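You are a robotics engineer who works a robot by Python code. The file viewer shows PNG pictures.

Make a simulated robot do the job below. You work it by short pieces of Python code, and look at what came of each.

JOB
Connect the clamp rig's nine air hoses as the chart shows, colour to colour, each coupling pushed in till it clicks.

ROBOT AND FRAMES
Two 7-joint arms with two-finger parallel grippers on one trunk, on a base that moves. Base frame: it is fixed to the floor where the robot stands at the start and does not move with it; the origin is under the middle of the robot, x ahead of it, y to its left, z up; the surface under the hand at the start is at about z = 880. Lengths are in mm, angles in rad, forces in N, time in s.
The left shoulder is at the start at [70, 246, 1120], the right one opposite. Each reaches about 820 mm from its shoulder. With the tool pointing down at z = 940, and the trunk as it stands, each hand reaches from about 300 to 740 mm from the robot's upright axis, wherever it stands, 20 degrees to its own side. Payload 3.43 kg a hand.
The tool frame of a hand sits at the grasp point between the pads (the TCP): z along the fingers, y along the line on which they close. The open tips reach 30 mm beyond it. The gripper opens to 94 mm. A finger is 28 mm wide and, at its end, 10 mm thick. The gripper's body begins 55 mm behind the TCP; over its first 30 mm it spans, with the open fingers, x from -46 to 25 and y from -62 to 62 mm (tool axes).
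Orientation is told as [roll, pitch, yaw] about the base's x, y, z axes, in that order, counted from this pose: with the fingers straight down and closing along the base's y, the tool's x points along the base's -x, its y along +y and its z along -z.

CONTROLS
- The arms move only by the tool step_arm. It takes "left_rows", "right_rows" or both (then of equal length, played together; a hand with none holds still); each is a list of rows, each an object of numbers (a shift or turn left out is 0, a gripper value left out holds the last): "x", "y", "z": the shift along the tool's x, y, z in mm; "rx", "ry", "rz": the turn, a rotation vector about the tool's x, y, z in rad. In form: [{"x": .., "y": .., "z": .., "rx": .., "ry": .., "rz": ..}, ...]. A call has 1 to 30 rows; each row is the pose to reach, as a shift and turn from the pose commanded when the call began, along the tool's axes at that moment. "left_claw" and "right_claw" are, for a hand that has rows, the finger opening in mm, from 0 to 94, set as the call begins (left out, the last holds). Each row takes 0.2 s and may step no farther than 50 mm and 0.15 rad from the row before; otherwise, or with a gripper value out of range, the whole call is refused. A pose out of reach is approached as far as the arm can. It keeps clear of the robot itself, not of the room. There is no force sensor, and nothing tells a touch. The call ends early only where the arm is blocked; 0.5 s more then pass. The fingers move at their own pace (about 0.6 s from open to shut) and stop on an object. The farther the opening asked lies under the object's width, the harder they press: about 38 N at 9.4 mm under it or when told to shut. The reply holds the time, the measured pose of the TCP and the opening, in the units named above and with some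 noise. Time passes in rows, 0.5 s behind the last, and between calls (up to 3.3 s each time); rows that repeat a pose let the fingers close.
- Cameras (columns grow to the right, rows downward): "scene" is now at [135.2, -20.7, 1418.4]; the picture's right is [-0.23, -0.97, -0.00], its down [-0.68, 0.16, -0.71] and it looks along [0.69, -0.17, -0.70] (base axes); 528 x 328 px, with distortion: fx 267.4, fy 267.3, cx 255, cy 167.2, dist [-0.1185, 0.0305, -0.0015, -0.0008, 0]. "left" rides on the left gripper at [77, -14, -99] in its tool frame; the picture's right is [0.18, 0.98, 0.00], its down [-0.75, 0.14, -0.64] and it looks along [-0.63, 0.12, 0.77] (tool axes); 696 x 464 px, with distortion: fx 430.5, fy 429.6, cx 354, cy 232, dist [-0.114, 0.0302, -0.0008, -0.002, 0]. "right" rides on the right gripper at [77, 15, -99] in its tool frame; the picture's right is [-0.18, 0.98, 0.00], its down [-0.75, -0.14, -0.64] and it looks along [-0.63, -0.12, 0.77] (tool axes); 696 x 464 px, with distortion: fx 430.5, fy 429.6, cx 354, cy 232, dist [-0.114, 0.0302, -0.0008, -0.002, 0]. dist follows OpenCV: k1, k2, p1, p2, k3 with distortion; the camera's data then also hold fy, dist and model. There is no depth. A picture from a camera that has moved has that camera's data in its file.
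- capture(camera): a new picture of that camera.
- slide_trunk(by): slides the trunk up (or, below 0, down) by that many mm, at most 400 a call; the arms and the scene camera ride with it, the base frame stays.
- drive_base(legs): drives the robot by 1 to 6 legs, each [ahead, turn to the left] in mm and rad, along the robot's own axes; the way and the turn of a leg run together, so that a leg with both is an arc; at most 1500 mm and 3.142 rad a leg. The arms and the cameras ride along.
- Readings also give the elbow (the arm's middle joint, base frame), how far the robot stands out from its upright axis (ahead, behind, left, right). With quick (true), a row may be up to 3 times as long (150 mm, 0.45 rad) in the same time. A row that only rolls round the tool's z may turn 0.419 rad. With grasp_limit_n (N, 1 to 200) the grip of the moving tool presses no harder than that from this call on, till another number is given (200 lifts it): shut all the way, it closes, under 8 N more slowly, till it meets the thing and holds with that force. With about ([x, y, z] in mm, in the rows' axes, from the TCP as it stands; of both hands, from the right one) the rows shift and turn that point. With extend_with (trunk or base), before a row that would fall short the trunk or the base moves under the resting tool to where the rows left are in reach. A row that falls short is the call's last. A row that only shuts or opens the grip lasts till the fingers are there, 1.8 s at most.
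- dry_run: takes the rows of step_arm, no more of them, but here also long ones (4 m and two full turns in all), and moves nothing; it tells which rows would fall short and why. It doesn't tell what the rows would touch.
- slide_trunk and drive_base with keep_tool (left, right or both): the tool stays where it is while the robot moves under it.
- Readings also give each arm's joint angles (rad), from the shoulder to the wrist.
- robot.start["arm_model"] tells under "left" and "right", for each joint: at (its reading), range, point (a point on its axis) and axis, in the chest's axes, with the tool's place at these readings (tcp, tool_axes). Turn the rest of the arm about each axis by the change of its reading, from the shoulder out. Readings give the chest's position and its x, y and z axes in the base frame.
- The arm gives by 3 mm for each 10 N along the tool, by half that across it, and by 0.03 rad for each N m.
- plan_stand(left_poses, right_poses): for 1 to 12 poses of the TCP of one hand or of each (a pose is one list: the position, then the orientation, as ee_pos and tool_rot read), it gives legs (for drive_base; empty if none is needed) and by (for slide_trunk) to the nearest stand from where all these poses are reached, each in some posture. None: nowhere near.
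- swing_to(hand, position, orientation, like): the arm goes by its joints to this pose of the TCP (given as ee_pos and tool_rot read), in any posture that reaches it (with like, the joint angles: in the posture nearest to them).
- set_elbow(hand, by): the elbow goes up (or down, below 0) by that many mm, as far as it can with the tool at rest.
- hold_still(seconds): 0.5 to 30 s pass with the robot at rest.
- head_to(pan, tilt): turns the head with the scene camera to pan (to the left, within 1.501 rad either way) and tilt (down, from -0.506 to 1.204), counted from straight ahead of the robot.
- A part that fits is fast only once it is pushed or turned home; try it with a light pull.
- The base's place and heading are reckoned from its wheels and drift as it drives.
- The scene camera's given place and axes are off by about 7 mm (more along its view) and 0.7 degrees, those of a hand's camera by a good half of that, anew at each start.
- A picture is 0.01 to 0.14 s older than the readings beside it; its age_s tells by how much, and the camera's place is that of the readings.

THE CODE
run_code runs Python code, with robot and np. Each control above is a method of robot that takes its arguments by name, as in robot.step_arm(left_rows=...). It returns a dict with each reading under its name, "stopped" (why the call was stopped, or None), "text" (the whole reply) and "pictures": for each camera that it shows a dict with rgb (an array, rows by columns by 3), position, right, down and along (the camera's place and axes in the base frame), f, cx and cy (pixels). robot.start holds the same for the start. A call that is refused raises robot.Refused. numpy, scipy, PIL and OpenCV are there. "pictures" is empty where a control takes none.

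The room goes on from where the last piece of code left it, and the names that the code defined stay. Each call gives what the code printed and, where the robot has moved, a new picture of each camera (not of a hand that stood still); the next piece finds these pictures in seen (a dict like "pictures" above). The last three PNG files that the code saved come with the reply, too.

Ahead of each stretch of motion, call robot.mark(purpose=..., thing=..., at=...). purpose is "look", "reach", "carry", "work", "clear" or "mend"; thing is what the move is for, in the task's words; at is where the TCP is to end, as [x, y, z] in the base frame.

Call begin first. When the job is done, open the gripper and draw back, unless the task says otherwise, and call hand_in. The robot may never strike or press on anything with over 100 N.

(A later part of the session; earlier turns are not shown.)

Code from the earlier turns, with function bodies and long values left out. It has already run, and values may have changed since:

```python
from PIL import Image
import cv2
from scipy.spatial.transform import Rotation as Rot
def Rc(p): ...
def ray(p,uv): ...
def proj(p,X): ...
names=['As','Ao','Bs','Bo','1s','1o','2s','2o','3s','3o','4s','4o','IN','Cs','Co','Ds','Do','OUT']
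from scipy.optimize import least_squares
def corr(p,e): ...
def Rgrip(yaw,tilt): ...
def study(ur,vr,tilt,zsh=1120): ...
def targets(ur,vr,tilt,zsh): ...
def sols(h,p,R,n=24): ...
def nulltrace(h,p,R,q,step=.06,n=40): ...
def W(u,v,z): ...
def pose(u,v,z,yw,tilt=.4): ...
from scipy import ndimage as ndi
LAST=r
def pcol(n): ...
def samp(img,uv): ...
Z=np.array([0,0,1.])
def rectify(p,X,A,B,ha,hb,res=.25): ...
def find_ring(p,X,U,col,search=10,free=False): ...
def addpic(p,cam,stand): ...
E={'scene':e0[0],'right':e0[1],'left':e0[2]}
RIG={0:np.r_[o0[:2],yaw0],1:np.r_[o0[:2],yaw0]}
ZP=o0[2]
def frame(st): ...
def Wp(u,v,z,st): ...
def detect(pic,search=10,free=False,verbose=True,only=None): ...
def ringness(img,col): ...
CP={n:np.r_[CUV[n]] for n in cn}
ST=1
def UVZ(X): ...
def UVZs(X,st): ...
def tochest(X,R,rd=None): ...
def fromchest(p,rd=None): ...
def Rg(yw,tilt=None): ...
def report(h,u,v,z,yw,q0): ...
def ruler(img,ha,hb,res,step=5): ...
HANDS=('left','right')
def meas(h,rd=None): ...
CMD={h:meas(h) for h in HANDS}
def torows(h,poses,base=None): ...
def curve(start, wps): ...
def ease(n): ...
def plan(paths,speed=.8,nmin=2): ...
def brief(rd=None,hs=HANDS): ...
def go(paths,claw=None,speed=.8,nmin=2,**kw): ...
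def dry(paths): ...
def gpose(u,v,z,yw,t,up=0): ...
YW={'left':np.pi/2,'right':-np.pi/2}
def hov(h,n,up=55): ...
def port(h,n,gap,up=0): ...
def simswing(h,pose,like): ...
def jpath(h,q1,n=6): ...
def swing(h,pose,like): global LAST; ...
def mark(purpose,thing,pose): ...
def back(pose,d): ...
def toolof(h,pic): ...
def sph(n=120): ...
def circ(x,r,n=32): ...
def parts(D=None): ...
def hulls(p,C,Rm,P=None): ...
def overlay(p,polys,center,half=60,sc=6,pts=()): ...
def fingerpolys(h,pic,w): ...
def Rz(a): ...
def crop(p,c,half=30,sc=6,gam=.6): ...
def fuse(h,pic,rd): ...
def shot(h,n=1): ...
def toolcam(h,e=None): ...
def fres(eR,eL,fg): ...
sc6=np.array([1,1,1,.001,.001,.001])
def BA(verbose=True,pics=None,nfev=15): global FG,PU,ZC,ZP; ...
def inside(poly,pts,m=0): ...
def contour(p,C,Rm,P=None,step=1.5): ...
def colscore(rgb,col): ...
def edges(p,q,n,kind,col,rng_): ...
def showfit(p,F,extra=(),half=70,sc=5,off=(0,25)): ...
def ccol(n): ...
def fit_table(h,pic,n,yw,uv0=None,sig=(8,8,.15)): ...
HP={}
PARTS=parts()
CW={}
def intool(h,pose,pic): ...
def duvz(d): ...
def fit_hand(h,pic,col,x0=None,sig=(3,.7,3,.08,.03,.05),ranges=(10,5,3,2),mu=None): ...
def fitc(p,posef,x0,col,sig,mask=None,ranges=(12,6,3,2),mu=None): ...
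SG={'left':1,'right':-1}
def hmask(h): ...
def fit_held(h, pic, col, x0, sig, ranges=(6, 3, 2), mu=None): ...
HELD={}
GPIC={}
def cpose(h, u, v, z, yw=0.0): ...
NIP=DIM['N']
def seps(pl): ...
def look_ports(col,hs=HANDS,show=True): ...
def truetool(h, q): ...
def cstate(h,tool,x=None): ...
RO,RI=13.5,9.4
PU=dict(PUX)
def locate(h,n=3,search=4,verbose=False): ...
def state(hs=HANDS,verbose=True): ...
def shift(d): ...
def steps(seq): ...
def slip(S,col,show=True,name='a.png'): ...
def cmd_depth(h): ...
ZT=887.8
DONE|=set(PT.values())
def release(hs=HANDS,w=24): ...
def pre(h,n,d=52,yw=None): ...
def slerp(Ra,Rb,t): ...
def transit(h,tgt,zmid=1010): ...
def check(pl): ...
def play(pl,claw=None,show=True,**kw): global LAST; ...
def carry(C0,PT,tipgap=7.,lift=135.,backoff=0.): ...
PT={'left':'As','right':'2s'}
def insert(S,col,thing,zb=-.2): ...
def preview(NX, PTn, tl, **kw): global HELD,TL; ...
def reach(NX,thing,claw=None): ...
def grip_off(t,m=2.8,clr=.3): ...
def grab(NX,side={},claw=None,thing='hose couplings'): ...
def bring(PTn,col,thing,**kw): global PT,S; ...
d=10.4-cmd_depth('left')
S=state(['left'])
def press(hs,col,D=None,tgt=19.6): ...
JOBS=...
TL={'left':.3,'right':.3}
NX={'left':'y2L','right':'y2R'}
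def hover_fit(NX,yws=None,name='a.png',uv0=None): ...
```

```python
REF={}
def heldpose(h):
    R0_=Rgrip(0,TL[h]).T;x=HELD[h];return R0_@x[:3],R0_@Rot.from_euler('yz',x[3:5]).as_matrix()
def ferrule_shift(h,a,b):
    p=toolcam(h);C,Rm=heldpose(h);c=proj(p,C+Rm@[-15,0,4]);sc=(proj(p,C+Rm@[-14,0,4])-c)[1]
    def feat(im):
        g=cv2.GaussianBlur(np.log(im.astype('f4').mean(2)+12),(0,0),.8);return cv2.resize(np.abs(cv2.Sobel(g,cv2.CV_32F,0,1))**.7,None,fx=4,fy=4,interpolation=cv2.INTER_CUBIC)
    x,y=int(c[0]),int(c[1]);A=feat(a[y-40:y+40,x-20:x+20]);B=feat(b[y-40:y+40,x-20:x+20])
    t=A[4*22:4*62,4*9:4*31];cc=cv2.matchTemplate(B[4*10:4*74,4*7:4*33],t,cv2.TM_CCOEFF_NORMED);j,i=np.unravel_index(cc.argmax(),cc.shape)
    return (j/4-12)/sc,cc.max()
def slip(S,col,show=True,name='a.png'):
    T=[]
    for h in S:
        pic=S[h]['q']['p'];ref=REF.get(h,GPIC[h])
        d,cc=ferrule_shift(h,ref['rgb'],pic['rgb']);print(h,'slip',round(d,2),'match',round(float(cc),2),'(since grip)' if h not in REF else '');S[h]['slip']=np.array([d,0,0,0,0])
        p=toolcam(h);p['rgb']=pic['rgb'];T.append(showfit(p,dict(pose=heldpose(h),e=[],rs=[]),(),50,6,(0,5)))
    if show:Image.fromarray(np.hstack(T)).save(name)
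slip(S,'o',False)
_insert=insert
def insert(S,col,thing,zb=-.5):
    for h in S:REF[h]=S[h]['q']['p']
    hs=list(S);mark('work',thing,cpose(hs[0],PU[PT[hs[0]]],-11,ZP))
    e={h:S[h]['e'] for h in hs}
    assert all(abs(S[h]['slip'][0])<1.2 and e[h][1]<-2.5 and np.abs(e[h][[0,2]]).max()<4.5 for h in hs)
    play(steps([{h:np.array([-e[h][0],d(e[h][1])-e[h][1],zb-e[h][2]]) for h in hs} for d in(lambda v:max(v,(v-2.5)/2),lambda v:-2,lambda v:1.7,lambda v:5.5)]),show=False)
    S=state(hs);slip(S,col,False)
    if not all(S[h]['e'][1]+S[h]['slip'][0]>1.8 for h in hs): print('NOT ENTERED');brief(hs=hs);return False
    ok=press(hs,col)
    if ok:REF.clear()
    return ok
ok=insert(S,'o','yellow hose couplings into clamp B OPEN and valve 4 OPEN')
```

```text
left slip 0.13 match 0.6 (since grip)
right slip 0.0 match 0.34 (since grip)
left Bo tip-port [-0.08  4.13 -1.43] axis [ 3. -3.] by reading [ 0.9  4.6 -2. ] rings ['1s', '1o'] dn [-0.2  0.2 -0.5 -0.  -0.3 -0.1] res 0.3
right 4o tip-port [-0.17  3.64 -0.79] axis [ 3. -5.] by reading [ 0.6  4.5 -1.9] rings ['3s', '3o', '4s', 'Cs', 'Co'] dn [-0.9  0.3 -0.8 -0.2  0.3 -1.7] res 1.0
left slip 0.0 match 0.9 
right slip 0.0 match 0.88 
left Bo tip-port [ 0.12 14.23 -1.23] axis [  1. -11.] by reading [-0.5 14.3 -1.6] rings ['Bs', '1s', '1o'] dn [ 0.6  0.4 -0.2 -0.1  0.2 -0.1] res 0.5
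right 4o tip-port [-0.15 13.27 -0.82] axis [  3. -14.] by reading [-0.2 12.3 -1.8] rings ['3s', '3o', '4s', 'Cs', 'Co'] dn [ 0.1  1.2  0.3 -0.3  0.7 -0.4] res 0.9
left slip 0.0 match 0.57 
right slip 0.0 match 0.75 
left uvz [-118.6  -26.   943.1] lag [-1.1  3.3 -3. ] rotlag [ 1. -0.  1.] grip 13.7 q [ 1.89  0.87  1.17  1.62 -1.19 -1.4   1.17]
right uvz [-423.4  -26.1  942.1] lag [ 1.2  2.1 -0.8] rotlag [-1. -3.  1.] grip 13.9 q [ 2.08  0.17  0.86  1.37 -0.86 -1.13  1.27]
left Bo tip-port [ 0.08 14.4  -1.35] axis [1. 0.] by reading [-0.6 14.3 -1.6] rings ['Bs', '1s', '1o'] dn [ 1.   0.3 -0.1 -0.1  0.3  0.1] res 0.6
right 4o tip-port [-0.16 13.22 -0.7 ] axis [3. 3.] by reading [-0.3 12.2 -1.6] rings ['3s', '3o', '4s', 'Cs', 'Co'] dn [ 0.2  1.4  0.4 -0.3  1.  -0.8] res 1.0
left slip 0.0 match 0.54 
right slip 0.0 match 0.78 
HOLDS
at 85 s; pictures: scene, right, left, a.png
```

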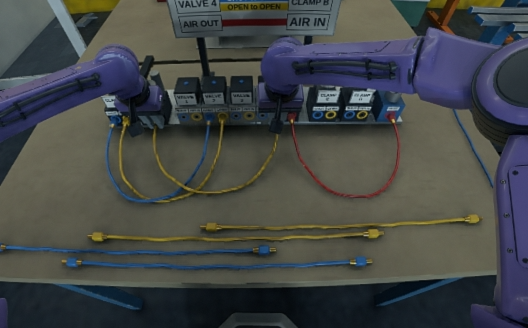

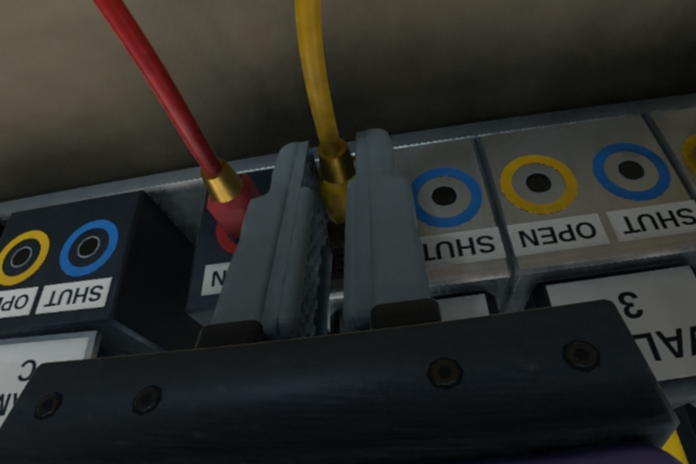

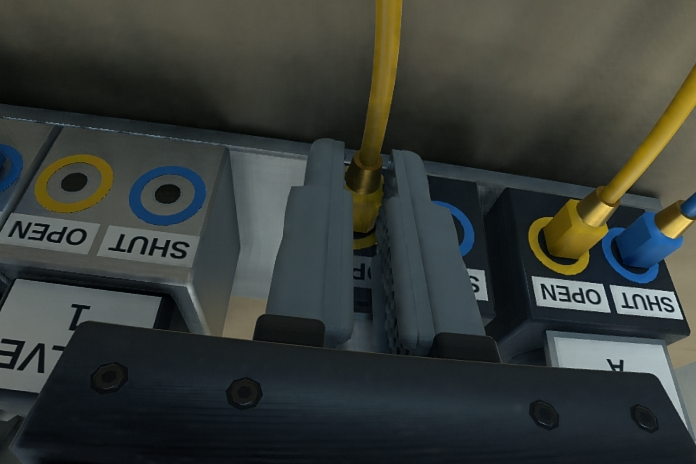

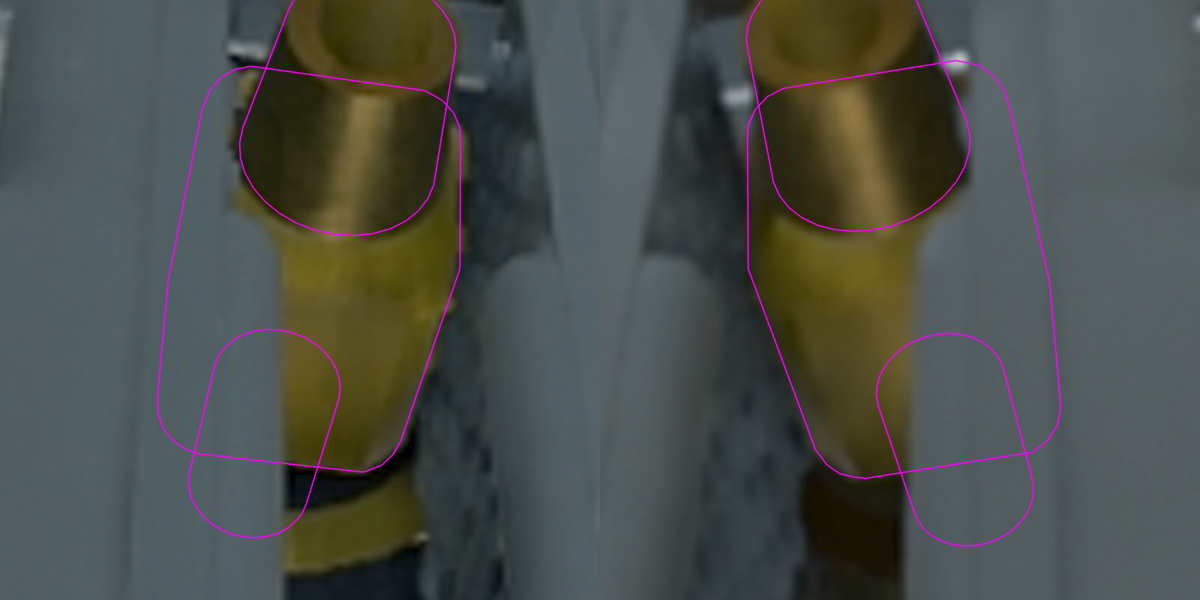

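```python
def flush(s_): return s_['e'][1]+1.45*s_['e'][2]
def press(hs,col,D=None,tgt=19.6):
    dd={h:tgt-cmd_depth(h) for h in hs}
    play(steps([{h:np.array([0,dd[h]*k,0]) for h in hs} for k in(.38,.7,.93,1,1)]),show=False)
    S=state(hs)
    more=[h for h in hs if flush(S[h])<11.6]
    if more:
        print('more',more);play(steps([{h:np.array([0,k,0]) for h in more} for k in(1.4,2.,2.)]),show=False)
        S=state(hs)
    slip(S,col,False)
    if not all(flush(S[h])+S[h]['slip'][0]>11.4 for h in hs): print('NOT HOME');brief(hs=hs);return False
    d0={h:S[h]['e'][1] for h in hs};dd={h:d0[h]-3.2-cmd_depth(h) for h in hs}
    play(steps([{h:np.array([0,dd[h]*k,0]) for h in hs} for k in(.6,1)]))
    S=state(hs);slip(S,col);print('flush',[round(float(flush(S[h])),1) for h in hs])
    ok=all(flush(S[h])>11.6 for h in hs);print('HOLDS' if ok else 'CAME BACK')
    if ok:DONE.update(PT[h] for h in hs)
    return ok
release()
NX={'left':'y3L','right':'y3R'}
preview(NX,{'left':'3o','right':'Do'},TL,lift=145)
reach(NX,'third yellow hose, both couplings')
```

```text
opened [23.6, 24.0]
every row is in reach
18 rows: every row is in reach
left uvz [-307.1 -287.   962.9] lag [-0.8  1.4 -0.2] rotlag [2. 3. 4.] grip 23.6 q [ 2.74 -0.08  0.74  2.1  -0.2  -1.16  3.  ]
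right uvz [-815.6 -288.1  962.4] lag [-0.9  1.5 -0.7] rotlag [-0. -4. -2.] grip 24.0 q [ 2.52  1.79  0.77  2.27 -0.92 -2.5   3.01]
left y3L [-276.38 -287.28    1.57  887.45] expected [-276.9 -288.4] 113 / 113 0.16
right y3R [-844.68 -289.25   -1.57  887.69] expected [-844.1 -289.6] 114 / 114 0.23
at 90 s; pictures: scene, right, left, a.png
```

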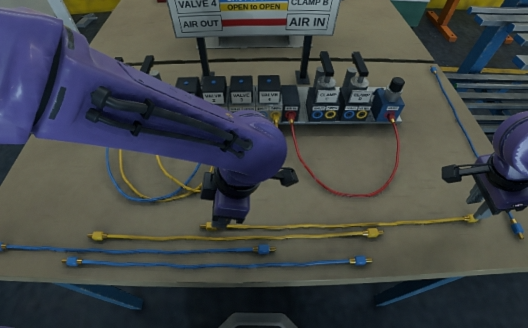

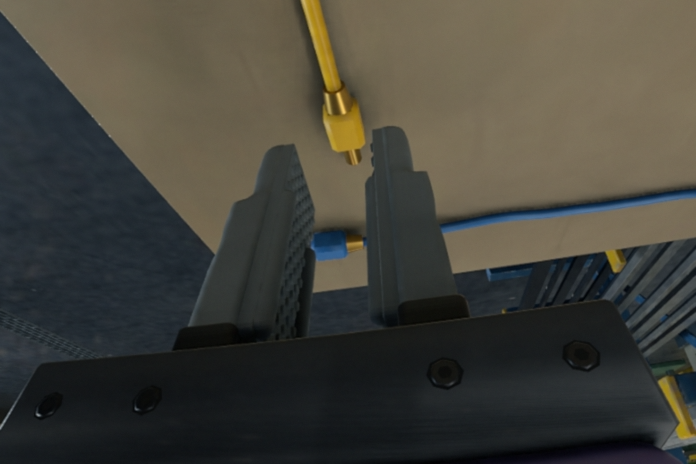

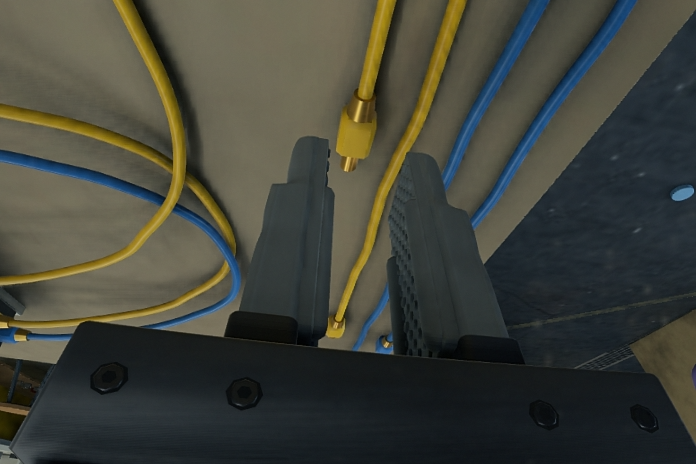

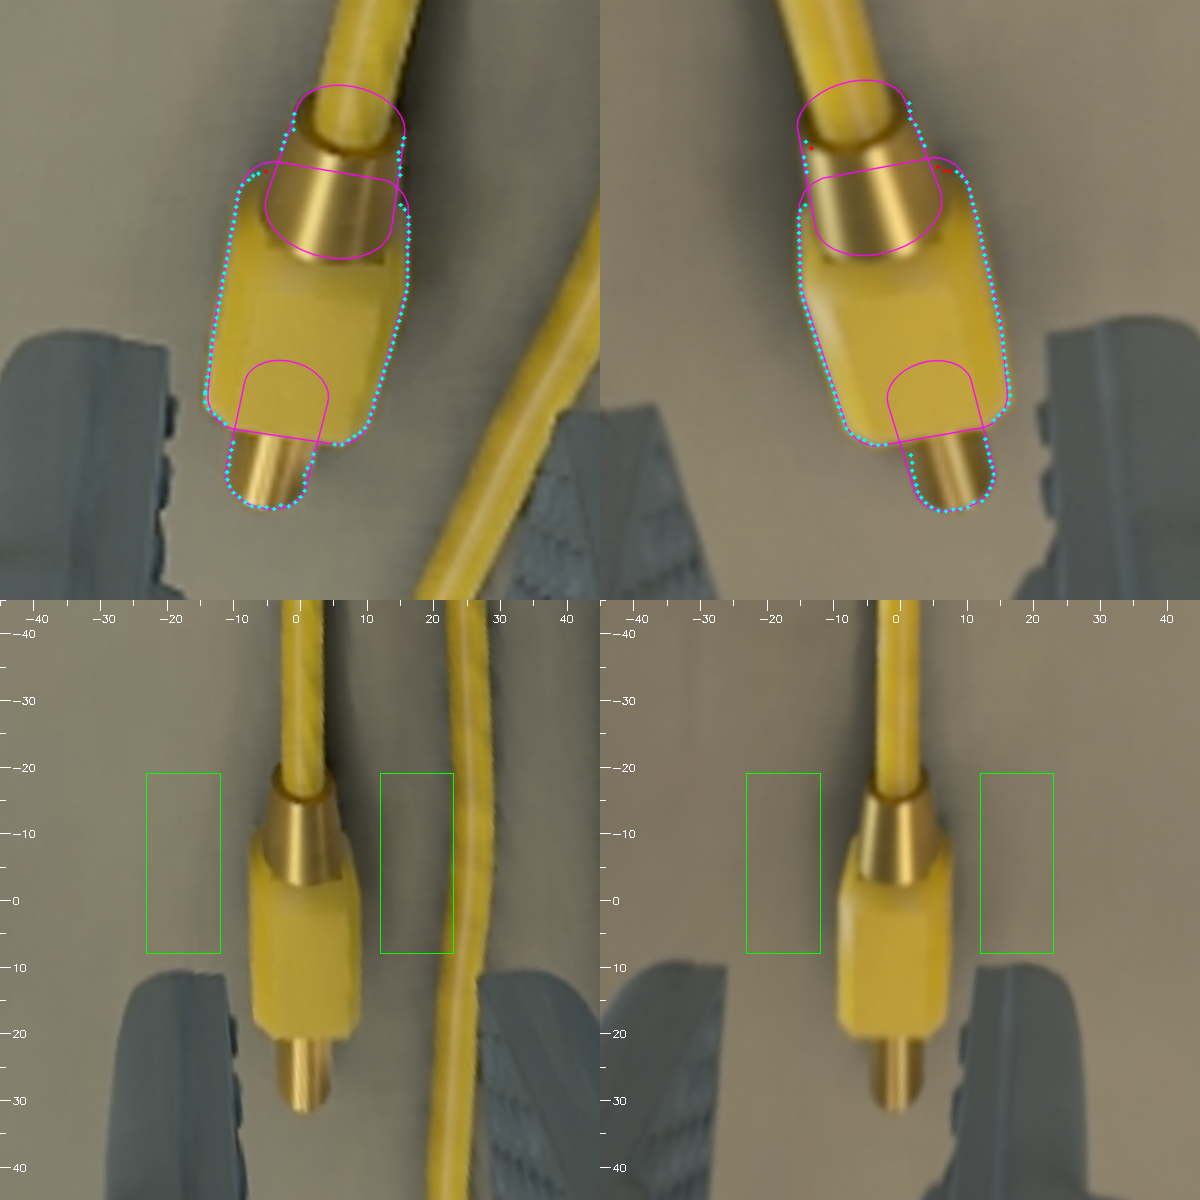

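```python
if grab(NX,side={'left':-.3},thing='third yellow hose, both couplings'):
    bring({'left':'3o','right':'Do'},'o','yellow hose to valve 3 OPEN and clamp D OPEN',lift=145)
```

```text
6 rows: every row is in reach
left uvz [-292.3 -289.   912.8] lag [-1.9 -2.  -0.6] rotlag [1. 3. 3.] grip 23.6 q [ 2.69 -0.18  0.65  2.13 -0.26 -0.95  2.92]
right uvz [-830.9 -288.7  913. ] lag [-0.2  0.5 -0.4] rotlag [-0. -3. -3.] grip 24.0 q [ 2.45  1.86  0.7   2.25 -1.19 -2.31  2.82]
left before closing: off by [0.03 0.31 0.68] yaw -0.004 59 0.28
right before closing: off by [-0.19  0.18  0.24] yaw -0.003 60 0.33
left uvz [-292.3 -289.   912.8] lag [-1.9 -2.  -0.6] rotlag [-0. -1.  3.] grip 13.8 q [ 2.69 -0.19  0.65  2.13 -0.26 -0.94  2.92]
right uvz [-830.9 -289.   912.8] lag [-0.3  0.2 -0.6] rotlag [-2. -3. -1.] grip 13.7 q [ 2.45  1.86  0.7   2.25 -1.19 -2.3   2.82]
left held [ 14.85  -0.01 -25.06] [-0. -0.] 55 0.42 nominal [14.  25.6]
right held [ 14.68  -0.21 -25.37] [-0.   -0.01] 52 0.4 nominal [14.  25.6]
20 rows: every row is in reach
left uvz [-354.3  -45.7  940.9] lag [ 0.7 -0.  -3.3] rotlag [ 1.  8. -4.] grip 13.8 q [ 2.09  0.12  0.87  1.41 -0.87 -1.15  1.42]
right uvz [-650.9  -44.8  943.5] lag [-0.9  0.7 -1. ] rotlag [ 1. -0. -1.] grip 13.7 q [ 1.81  0.93  1.27  1.64 -1.21 -1.45  1.11]
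left 3o tip-port [-0.23 -7.61 -2.62] axis [-4. -7.] by reading [ 0.6 -7.2 -3.6] rings ['1s', '1o', '3o', '4s'] dn [-0.6  0.3 -0.9 -0.2 -0.   0. ] res 0.9
right Do tip-port [-0.58 -6.36  0.25] axis [-1.  0.] by reading [-0.9 -6.3 -1. ] rings ['Cs', 'Co', 'Ds'] dn [ 0.5  1.2 -0.4 -0.4  0.3  0. ] res 0.2
left slip 0.25 match 0.51 (since grip)
right slip -0.24 match 0.47 (since grip)
every row is in reach
at 97 s; pictures: scene, right, left, b.png, a.png
```

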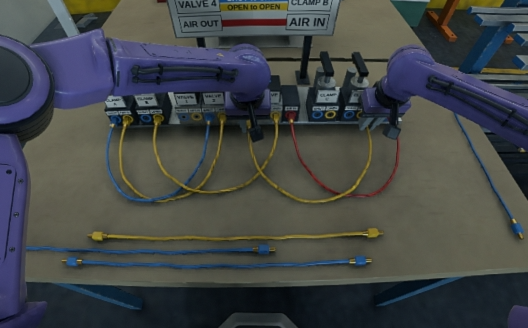

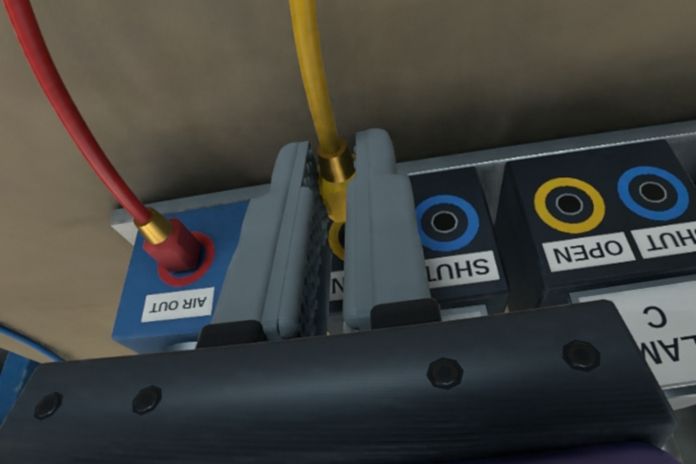

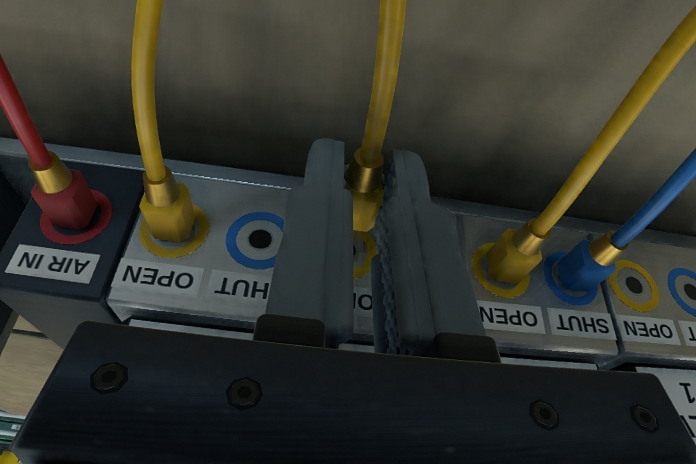

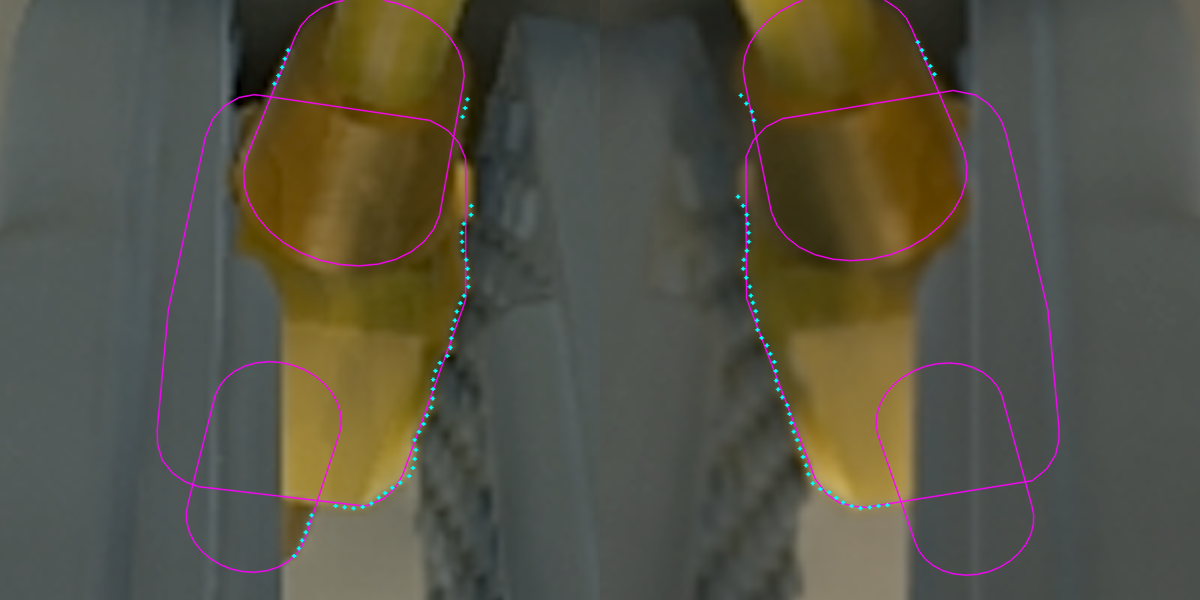

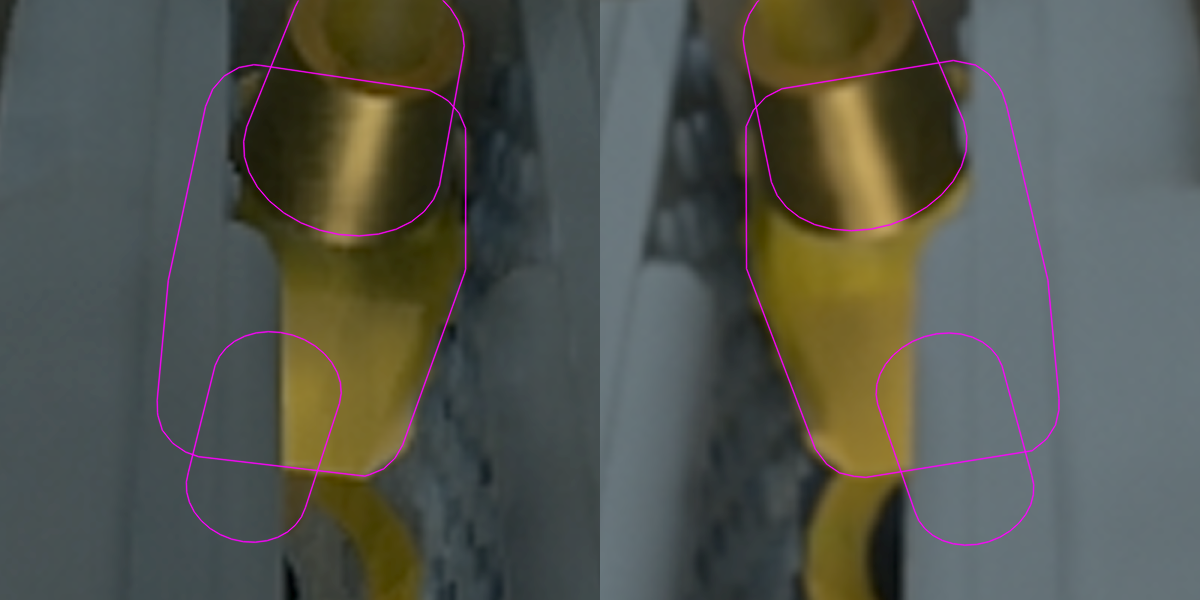

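```python
def ring_edges(p,n,win):
    o,U,V=frame(ST);X=Wp(PU[n],0,ZP,ST);col=pcol(n);H,Wd=p['rgb'].shape[:2]
    d=X-p['position']
    if d@p['along']<40 or abs(np.arctan2(d@p['right'],d@p['along']))>.75: return None
    th=np.linspace(0,2*np.pi,72,endpoint=False);rs=np.arange(5.5,17.51,.1);D=np.c_[np.cos(th),np.sin(th)]
    Q=D[:,None,:]*rs[None,:,None];uvq=proj(p,(X+Q[...,:1]*U+Q[...,1:]*Z).reshape(-1,3)).reshape(len(th),-1,2)
    ok=((uvq>2)&(uvq<[Wd-3,H-3])).all((1,2))
    if ok.sum()<10:return None
    occ=p['occ'][np.clip(uvq[...,1].round().astype(int),0,H-1),np.clip(uvq[...,0].round().astype(int),0,Wd-1)]>0
    rgb=samp(p['rgb'],uvq);m=ringness(rgb,col);pts=[]
    core=(rs>9.4-win*.5)&(rs<13.5+win*.5);ms=ndi.uniform_filter1d(m,12,axis=1)
    pk=np.where(core&~occ,ms,-9).max(1);ref=np.percentile(pk[ok],85)
    if ref<.07:return None
    for k in np.where(ok&(pk>.6*ref))[0]:
        ic=int(np.where(core&~occ[k],ms[k],-9).argmax());a=rgb[k,max(ic-4,0):ic+5].mean(0)
        for r0,sg in((RO,1),(RI,-1)):
            sel=np.where(abs(rs-r0)<win)[0];bg=np.where(abs(rs-(r0+sg*(win+.6)))<.45)[0]
            if occ[k,sel].any() or occ[k,bg].any():continue
            b=rgb[k,bg].mean(0);dd=a-b
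            if np.linalg.norm(dd)<14 or ringness(b,col)>pk[k]*.7:continue
            w=((rgb[k]-b)@dd/(dd@dd))[sel];x=np.where(((w[:-1]-.5)*sg>0)&((w[1:]-.5)*sg<=0))[0]
            if len(x)!=1:continue
            x=x[0];t=(w[x]-.5)/(w[x]-w[x+1]);pts.append(np.r_[uvq[k,sel[x]]*(1-t)+uvq[k,sel[x]+1]*t,PU[n],r0])
    return np.array(pts) if len(pts)>=10 else None
FMASK={'left':[[(300,135),(348,135),(356,190),(356,350),(250,350),(280,185)],[(384,145),(430,145),(460,205),(505,350),(368,355),(371,225)]],
       'right':[[(274,140),(316,138),(333,215),(333,340),(200,340),(246,195)],[(352,125),(394,125),(416,172),(436,330),(341,330),(341,180)]]}
def occmask(p,h):
    m=np.zeros(p['rgb'].shape[:2],'u1')
    for n in DONE:
        C=Wp(PU[n],-11,ZP,ST);d=C-p['position']
        if d@p['along']<60 or abs(np.arctan2(d@p['right'],d@p['along']))>.85:continue
        for k,(uv,_) in hulls(p,C,Rz(RIG[ST][2]),{k:PARTS[k] for k in('body','fer')}).items():cv2.fillConvexPoly(m,uv.round().astype('i4'),1)
    m=cv2.dilate(m,np.ones((7,7),'u1'))
    if h in FMASK and LAST[h+'_grip_width']<16:
        for poly in FMASK[h]:cv2.fillPoly(m,[np.array(poly,'i4')],1)
        cv2.fillPoly(m,[np.array([(325,130),(385,130),(385,235),(325,235)],'i4')],1)
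    return m
def locate2(h,pic,dn0=None,prior=(1,1,.8,1.5,1.5,1.5),wins=(2.4,1.6,1.1)):
    dn=np.zeros(6) if dn0 is None else dn0.copy();o,U,V=frame(ST);used={}
    for win in wins:
        p=corr(pic,E[h]+dn*sc6);p['occ']=occmask(p,h);used={n:e for n in names for e in[ring_edges(p,n,win)] if e is not None}
        if not used:return dict(p=pic,dn=dn,info='no rings',rings={})
        A=np.concatenate(list(used.values()));rays=ray(pic,A[:,:2])@Rc(pic)
        def fun(x):
            pc=corr(pic,E[h]+x*sc6);d=rays@Rc(pc).T;t=((o-pc['position'])@V)/(d@V);P=pc['position']+d*t[:,None]
            return np.r_[(np.hypot((P-o)@U-A[:,2],P[:,2]-ZP)-A[:,3])/.45,x/np.array(prior)]
        k0=len(A)
        def rho(z):
            r=np.empty((3,len(z)));r[0]=z;r[1]=1;r[2]=0;s2=(win/2.2)**2;t=1+z[:k0]/s2;r[0,:k0]=s2*np.log(t);r[1,:k0]=1/t;r[2,:k0]=-1/t**2/s2;return r
        f=least_squares(fun,dn,loss=rho);dn=f.x
    rs=f.fun[:k0]*.45
    return dict(p=pic,dn=dn,rings=used,A=A,rs=rs,info=f"arcs { {n:len(e) for n,e in used.items()} } dn {dn.round(1)} med {np.median(abs(rs)):.2f}")
ims=[]
for h in HANDS:
    q=locate2(h,S[h]['q']['p']);print(h,cstate(h,truetool(h,q))[0]-[PU[PT[h]],0,ZP],'was',S[h]['e'],q['info'])
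    im=cv2.resize(q['p']['rgb'][140:340],None,fx=2,fy=2,interpolation=cv2.INTER_CUBIC)
    for a,r_ in zip(q['A'],q['rs']):cv2.circle(im,(int(a[0]*2+.5),int((a[1]-140)*2+.5)),1,(0,255,0) if abs(r_)<.3 else (255,0,255),-1)
    ims.append(im)
Image.fromarray(np.vstack(ims)).save('a.png')
```

```text
left [-0.41 -7.68 -2.55] was [-0.23 -7.61 -2.62] arcs {'1s': 74, '1o': 116, '2s': 36, '2o': 24, '3o': 19, '4s': 86, '4o': 46, 'IN': 46} dn [-0.9  0.3 -1.   0.   0.9 -0.2] med 0.07
right [-0.65 -6.61  0.43] was [-0.58 -6.36  0.25] arcs {'Cs': 120, 'Co': 144, 'Ds': 107, 'OUT': 45} dn [ 0.5  1.3 -0.7 -0.2 -0.6 -0.1] med 0.06
at 97 s; pictures: a.png
```

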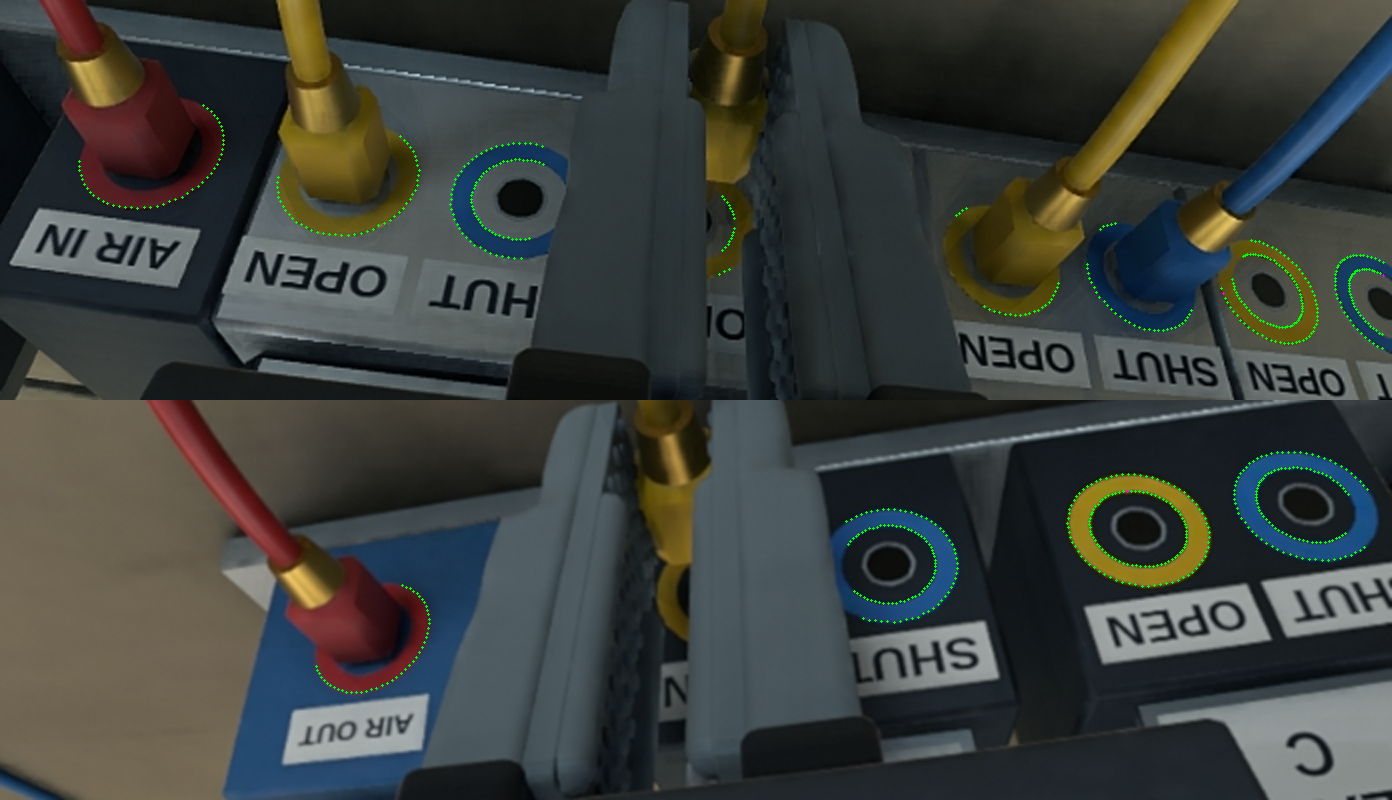

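```python
def state(hs=HANDS,verbose=True):
    out={}
    for h in hs:
        q0=locate(h);q=locate2(h,q0['p'],q0['dn']);tip,a,C=cstate(h,truetool(h,q));e=tip-[PU[PT[h]],0,ZP];out[h]=dict(q=q,e=e,a=a)
        assert len(q['rings'])>=2 and np.median(abs(q['rs']))<.2,q['info']
        if verbose:print(h,PT[h],'tip-port',e,'axis',(a*1000).round()[[0,2]],'by reading',(cstate(h,meas(h))[0]-[PU[PT[h]],0,ZP]).round(1),'arcs',len(q['rings']),'med',round(np.median(abs(q['rs'])),2))
    return out
S=state();slip(S,'o',False)
ok=insert(S,'o','yellow hose couplings into valve 3 OPEN and clamp D OPEN')
```

```text
left 3o tip-port [-0.41 -7.67 -2.56] axis [-3. -7.] by reading [ 0.6 -7.2 -3.6] arcs 8 med 0.07
right Do tip-port [-0.65 -6.61  0.42] axis [-2. -0.] by reading [-0.9 -6.3 -1. ] arcs 4 med 0.06
left slip 0.25 match 0.51 (since grip)
right slip -0.24 match 0.47 (since grip)
left 3o tip-port [-0.09  3.95 -0.8 ] axis [-2. -8.] by reading [-0.1  2.2 -1.6] arcs 6 med 0.06
right Do tip-port [-0.28  4.14 -0.83] axis [-2. -6.] by reading [-0.4  3.4 -1.5] arcs 4 med 0.06
left slip 0.0 match 0.85 
right slip 0.0 match 0.98 
left 3o tip-port [-0.09 13.58 -0.91] axis [ -4. -14.] by reading [-0.1 13.6 -1.3] arcs 7 med 0.06
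right Do tip-port [-0.27 13.82 -0.87] axis [ -4. -13.] by reading [ 0.2 14.1 -0.3] arcs 4 med 0.06
left slip 0.0 match 0.61 
right slip 0.0 match 0.78 
left uvz [-355.   -25.1  943. ] lag [-0.4  3.2 -3.3] rotlag [-0. -2. -1.] grip 13.8 q [ 2.05  0.11  0.89  1.32 -0.86 -1.18  1.38]
right uvz [-649.5  -24.4  944.3] lag [-0.2  3.4  0.7] rotlag [-2.  1. -5.] grip 13.7 q [ 1.81  0.87  1.26  1.54 -1.19 -1.44  1.07]
left 3o tip-port [-0.07 13.52 -0.81] axis [-2.  1.] by reading [-0.  13.6 -1.1] arcs 7 med 0.06
right Do tip-port [-0.27 13.86 -0.83] axis [-6. -2.] by reading [ 0.2 14.  -0.3] arcs 4 med 0.06
left slip 0.0 match 0.61 
right slip 0.0 match 0.8 
flush [12.3, 12.7]
HOLDS
at 100 s; pictures: scene, right, left, a.png
```

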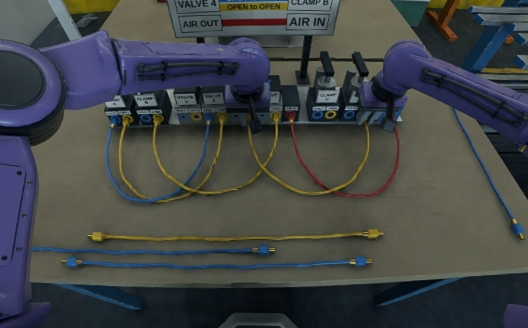

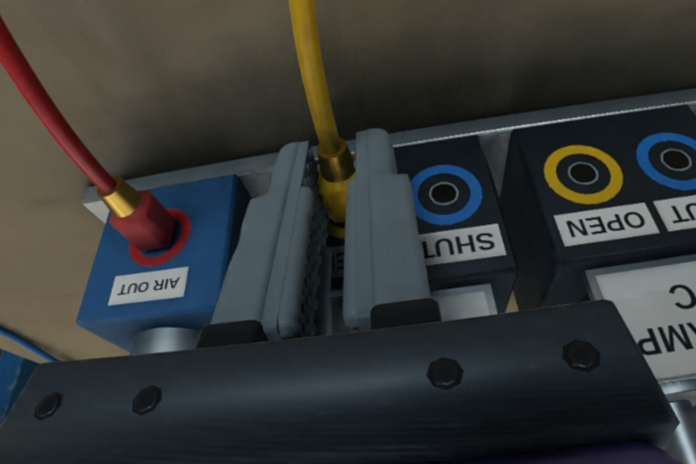

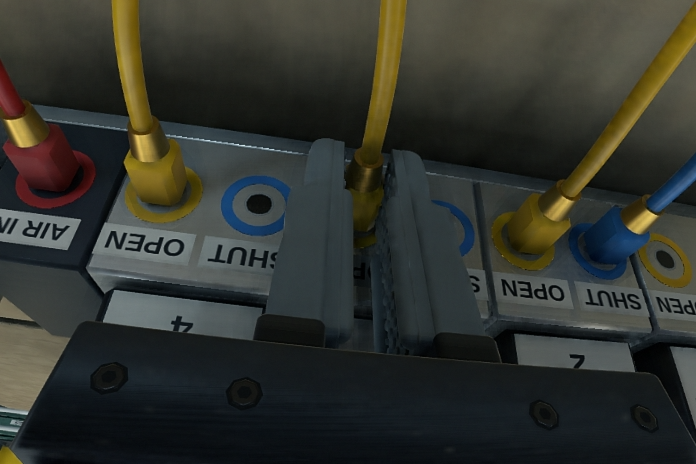

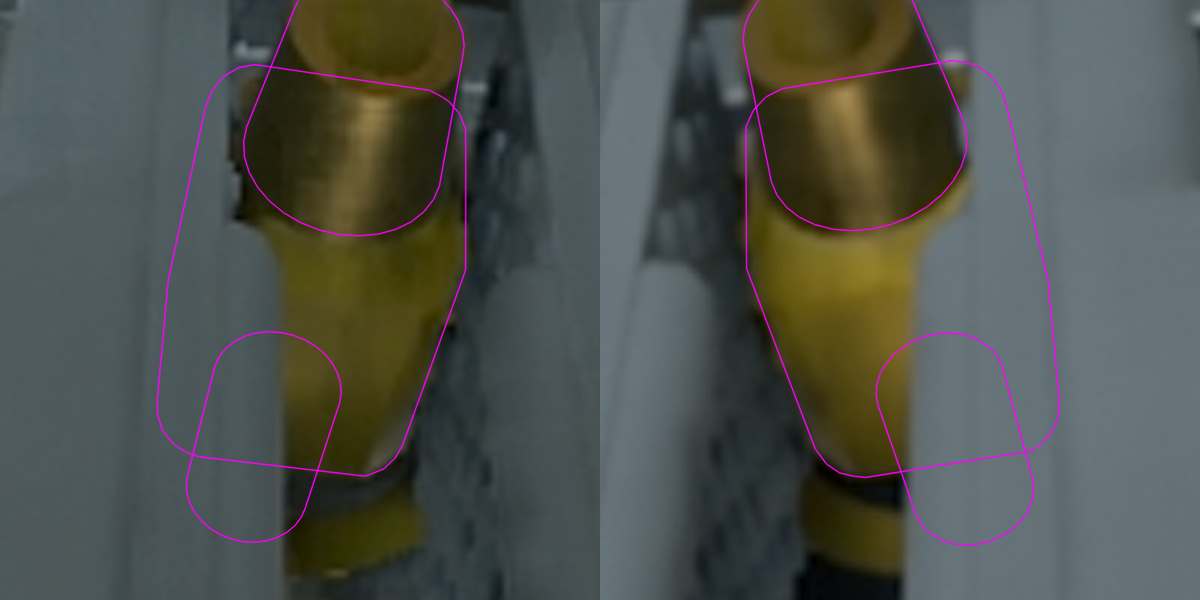

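```python
release()
def shifted(d,fn):
    keep=RIG[ST].copy();A=np.array(LAST['chest axes'])[0]
    RIG[ST]=keep+np.r_[A[:2]*d,0]
    try: fn()
    finally: RIG[ST]=keep
def allprev():
    for n,a,b in JOBS[2:]:
        print(' ',n,end=': ');preview({'left':n+'L','right':n+'R'},{'left':a,'right':b},{'left':.3,'right':.3},lift=135)
for d in(55,75,90):
    print(d);shifted(d,allprev)
```

```text
opened [24.1, 24.0]
55
  y4: every row is in reach
  b2: right hand would fall short: row 4, 5 (row 4: the arm would meet the robot's body; short by 4.0 mm and 0.017 rad; no clear posture reaches the last pose from here; it does with the base 200.0 mm ahead and 0.0 to the left; it does with the tool turned by [0.244, -0.017, 0.07] rad about the base axes; with extend_with the robot looks for a place from which the rows are in reach)
  b3: left hand would fall short: row 4, 5, 6, 7 (row 4: joint 1, 7 at its end (1 is at the shoulder); short by 40.0 mm and 0.122 rad; another posture of the arm reaches the last pose; with extend_with the robot looks for a place from which the rows are in reach)
75
  y4: every row is in reach
  b2: right hand would fall short: row 4, 5 (row 4: the arm would meet the robot's body; short by 4.0 mm and 0.017 rad; no clear posture reaches the last pose from here; it does with the base 200.0 mm ahead and 0.0 to the left; it does with the tool turned by [0.157, -0.192, 0.052] rad about the base axes; with extend_with the robot looks for a place from which the rows are in reach)
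  b3: left hand would fall short: row 4, 5, 6 (row 4: joint 1, 7 at its end (1 is at the shoulder); short by 21.0 mm and 0.07 rad; another posture of the arm reaches the last pose; with extend_with the robot looks for a place from which the rows are in reach)
90
  y4: every row is in reach
  b2: right hand would fall short: row 4, 5 (row 4: the arm would meet the robot's body; short by 4.0 mm and 0.017 rad; no clear posture reaches the last pose from here; it does with the base 200.0 mm ahead and 0.0 to the left; it does with the tool turned by [0.314, -0.401, 0.105] rad about the base axes; with extend_with the robot looks for a place from which the rows are in reach)
  b3: left hand would fall short: row 4, 6 (row 4: joint 1, 7 at its end (1 is at the shoulder); short by 6.0 mm and 0.017 rad; another posture of the arm reaches the last pose; with extend_with the robot looks for a place from which the rows are in reach)
at 101 s; pictures: scene, right, left
```

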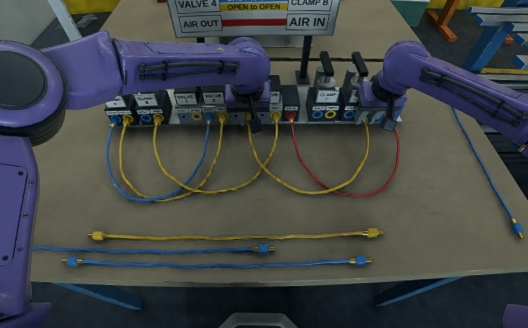

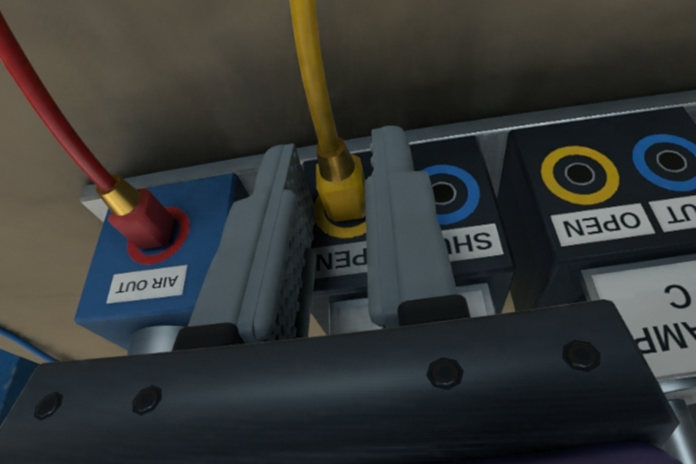

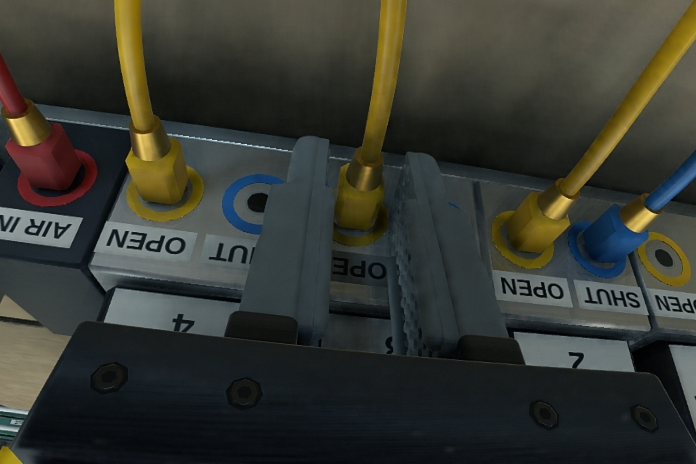

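```python
def shifted(d,dz,fn):
    global ZP,ZT
    keep=(RIG[ST].copy(),ZP,ZT);A=np.array(LAST['chest axes'])[0]
    RIG[ST]=keep[0]+np.r_[A[:2]*d,0];ZP-=dz;ZT-=dz
    try: return fn()
    finally: RIG[ST],ZP,ZT=keep
import re
def preview2(NX,PTn,tl,dy={},**kw):
    global TL,HELD
    sv_=(dict(TL),dict(HELD));TL=dict(tl)
    try:
        for h in HANDS:f_,d_=grip_off(TL[h]);HELD[h]=np.array([f_,0,-d_,0,0])
        yw={h:YW[h]-SG[h]*dy.get(h,0) for h in HANDS}
        C0={h:np.r_[CP[NX[h]],yw[h]] for h in HANDS};cw=carry(C0,PTn,**kw)
        paths={h:transit(h,pre(h,NX[h],yw=yw[h]),zmid=ZT+110)+[gpose(*CP[NX[h]],ZT,yw[h],TL[h])]+cw[h]+[cpose(h,PU[PTn[h]],-NIP+22,ZP)] for h in HANDS}
        t=robot.dry_run(**{h+'_rows':torows(h,w) for h,w in paths.items()})['text']
        return 'ok' if t.startswith('every') else ' | '.join(re.sub(r'hand would fall short| \(1 is at the shoulder\)','',l).split(' rad;')[0] for l in t.split('\n'))
    finally: TL,HELD=sv_
for d,dz in[(70,0),(70,50),(70,100),(55,80),(85,0)]:
    for dy in(0,.15):
        print(d,dz,dy)
        for n,a,b in JOBS[2:]:
            print('   ',n,shifted(d,dz,lambda:preview2({'left':n+'L','right':n+'R'},{'left':a,'right':b},TL,dy={'left':dy,'right':dy})))
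```

```text
70 0 0
    y4 ok
    b2 right : row 4, 5 (row 4: the arm would meet the robot's body; short by 4.0 mm and 0.017
    b3 left : row 4, 5, 6 (row 4: joint 1, 7 at its end; short by 24.0 mm and 0.07
70 0 0.15
    y4 ok
    b2 ok
    b3 left : row 4, 5, 6 (row 4: joint 1, 4, 7 at its end; short by 19.0 mm and 0.052
70 50 0
    y4 ok
    b2 right : row 4, 5, 6 (row 4: the arm would meet the robot's body; short by 20.0 mm and 0.07
    b3 ok
70 50 0.15
    y4 ok
    b2 right : row 4, 5, 6 (row 4: the arm would meet the robot's body; short by 5.0 mm and 0.017
    b3 left : row 7 (row 7: the arm would meet the robot's body; short by 28.0 mm and 0.07
70 100 0
    y4 ok
    b2 right : row 4, 5, 6 (row 4: the arm would meet the robot's body; short by 33.0 mm and 0.122
    b3 ok
70 100 0.15
    y4 ok
    b2 right : row 4, 5, 6 (row 4: the arm would meet the robot's body; short by 20.0 mm and 0.07
    b3 ok
55 80 0
    y4 ok
    b2 right : row 4, 5, 6 (row 4: the arm would meet the robot's body; short by 33.0 mm and 0.122
    b3 ok
55 80 0.15
    y4 ok
    b2 right : row 4, 5, 6 (row 4: the arm would meet the robot's body; short by 20.0 mm and 0.07
    b3 left : row 4, 6 (row 4: joint 4 at its end; short by 22.0 mm and 0.052
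85 0 0
    y4 ok
    b2 right : row 4, 5 (row 4: the arm would meet the robot's body; short by 4.0 mm and 0.017
    b3 left : row 4, 6 (row 4: joint 1, 7 at its end; short by 10.0 mm and 0.035
85 0 0.15
    y4 ok
    b2 ok
    b3 left : row 4, 5, 6 (row 4: joint 1, 7 at its end; short by 6.0 mm and 0.017
at 101 s; pictures: scene
```

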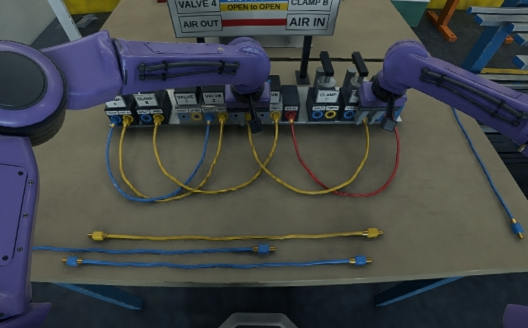

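```python
TL={'left':.3,'right':.33}
print(CP['b4N'],CP['b4F'])
yN=np.pi-.07
h='right'
def free(u,v,z,yw,t=.3): return Wp(u,v,z,ST),Rg(yw,t)
pR,RR=CMD['right'];pL,RL=CMD['left']
trR=[(pR+duvz([0,-8,32]),RR),(pR+duvz([-5,-40,62]),Rg(.2,.3)),free(-780,-170,1020,1.4),free(-900,-265,1005,2.6,.33),pre('right','b4N',yw=yN)]
trL=[(pL+duvz([0,-8,32]),RL),(pL+duvz([5,-40,62]),Rg(.1,.3)),free(-40,-170,1030,.9)]
f_,d_=grip_off(TL[h]);HELD[h]=np.array([f_,0,-d_,0,0])
def b4carry():
    return [cpose(h,u,v,ZT+H,yw) for u,v,H,yw in[(-934,-345,55,3.03),(-915,-395,150,2.9),(-850,-415,260,2.65),(-710,-365,295,2.3),(-530,-290,235,1.85),(-385,-185,135,1.1),(-325,-66,ZP-ZT+30,.08)]]+[cpose(h,PU['3s'],-NIP-7,ZP)]
dry({'left':trL+[trL[-1]]*12,'right':trR+[gpose(*CP['b4N'],ZT,yN,TL[h])]+b4carry()+[cpose(h,PU['3s'],-NIP+22,ZP)]})
```

```text
[-940.28 -317.65] [-982.16  252.74]
right hand would fall short: row 9, 10, 11, 12 (row 9: joint 3, 6 at its end (1 is at the shoulder); short by 57.0 mm and 0.105 rad; the last pose is in reach with the trunk moved by -200.0 mm; with extend_with the robot looks for a place from which the rows are in reach)
at 101 s; pictures: scene
```

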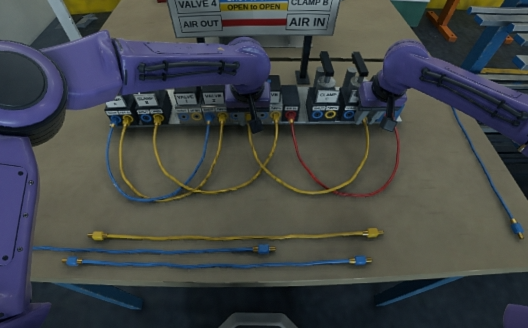

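```python
def hp(u,v,H,yw,t): return Wp(u,v,ZT+H+25,ST),Rg(yw,t)
def short(t): return 'ok' if t.startswith('every') else ' | '.join(re.sub(r'hand would fall short| \(1 is at the shoulder\)','',l).split(' rad;')[0] for l in t.split('\n'))
def tryb4(W_):
    w=trR+[gpose(*CP['b4N'],ZT,yN,TL[h])]+[hp(*a) for a in W_]+b4carry()[-2:]+[cpose(h,PU['3s'],-NIP+22,ZP)]
    return short(robot.dry_run(left_rows=torows('left',trL+[trL[-1]]*(len(w)-3)),right_rows=torows('right',w))['text'])
VAR={'A':[(-936,-330,55,3.03,.33),(-925,-380,150,2.9,.2),(-870,-400,260,2.65,0),(-730,-350,295,2.3,0),(-540,-280,235,1.85,.1),(-395,-185,135,1.1,.3)],
'B':[(-936,-330,55,3.03,.33),(-930,-390,140,2.9,.15),(-890,-430,230,2.65,-.1),(-740,-360,260,2.3,-.1),(-540,-280,215,1.85,.1),(-395,-185,135,1.1,.3)],
'C':[(-936,-330,55,3.03,.33),(-935,-400,130,2.9,.15),(-910,-470,200,2.65,-.1),(-760,-370,240,2.3,-.2),(-540,-280,215,1.85,0),(-395,-185,135,1.1,.3)]}
for k,v in VAR.items():print(k,tryb4(v))
```

```text
A right : row 10, 11, 12 (row 10: joint 3, 6 at its end; short by 151.0 mm and 0.349
B right : row 10, 11, 12 (row 10: joint 3, 6 at its end; short by 63.0 mm and 0.14
C right : row 10, 11, 12 (row 10: joint 3, 6 at its end; short by 6.0 mm and 0.017
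at 101 s; pictures: scene
```

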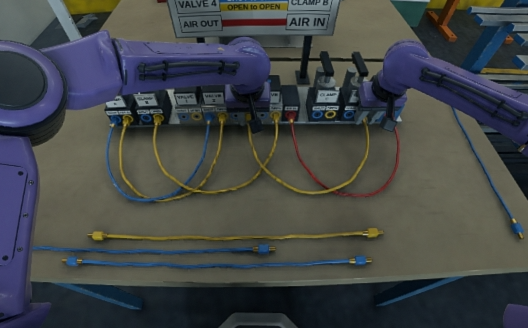

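```python
VAR={'D':[(-936,-330,55,3.03,.33),(-938,-400,130,2.9,.2),(-925,-470,205,2.7,0),(-830,-350,220,2.3,0),(-610,-255,200,1.8,.1),(-410,-180,130,1.1,.3)],
'E':[(-936,-330,55,3.03,.33),(-938,-400,130,2.9,.2),(-925,-470,205,2.7,0),(-830,-370,200,2.3,0),(-610,-280,170,1.8,.1),(-410,-190,120,1.1,.3)],
'F':[(-936,-330,55,3.03,.33),(-938,-390,140,2.9,.2),(-920,-440,230,2.7,0),(-830,-330,250,2.3,-.05),(-610,-240,220,1.8,.05),(-410,-175,130,1.1,.3)],
'G':[(-936,-330,55,3.03,.33),(-938,-410,110,2.9,.3),(-930,-510,160,2.7,.2),(-830,-390,165,2.3,.15),(-610,-300,150,1.8,.2),(-410,-195,115,1.1,.3)]}
for k,v in VAR.items():print(k,tryb4(v))
```

```text
D right : row 11 (row 11: joint 3, 6 at its end; short by 157.0 mm and 0.332
E ok
F right : row 10, 11, 12 (row 10: joint 3, 6 at its end; short by 34.0 mm and 0.105
G ok
at 101 s; pictures: scene
```

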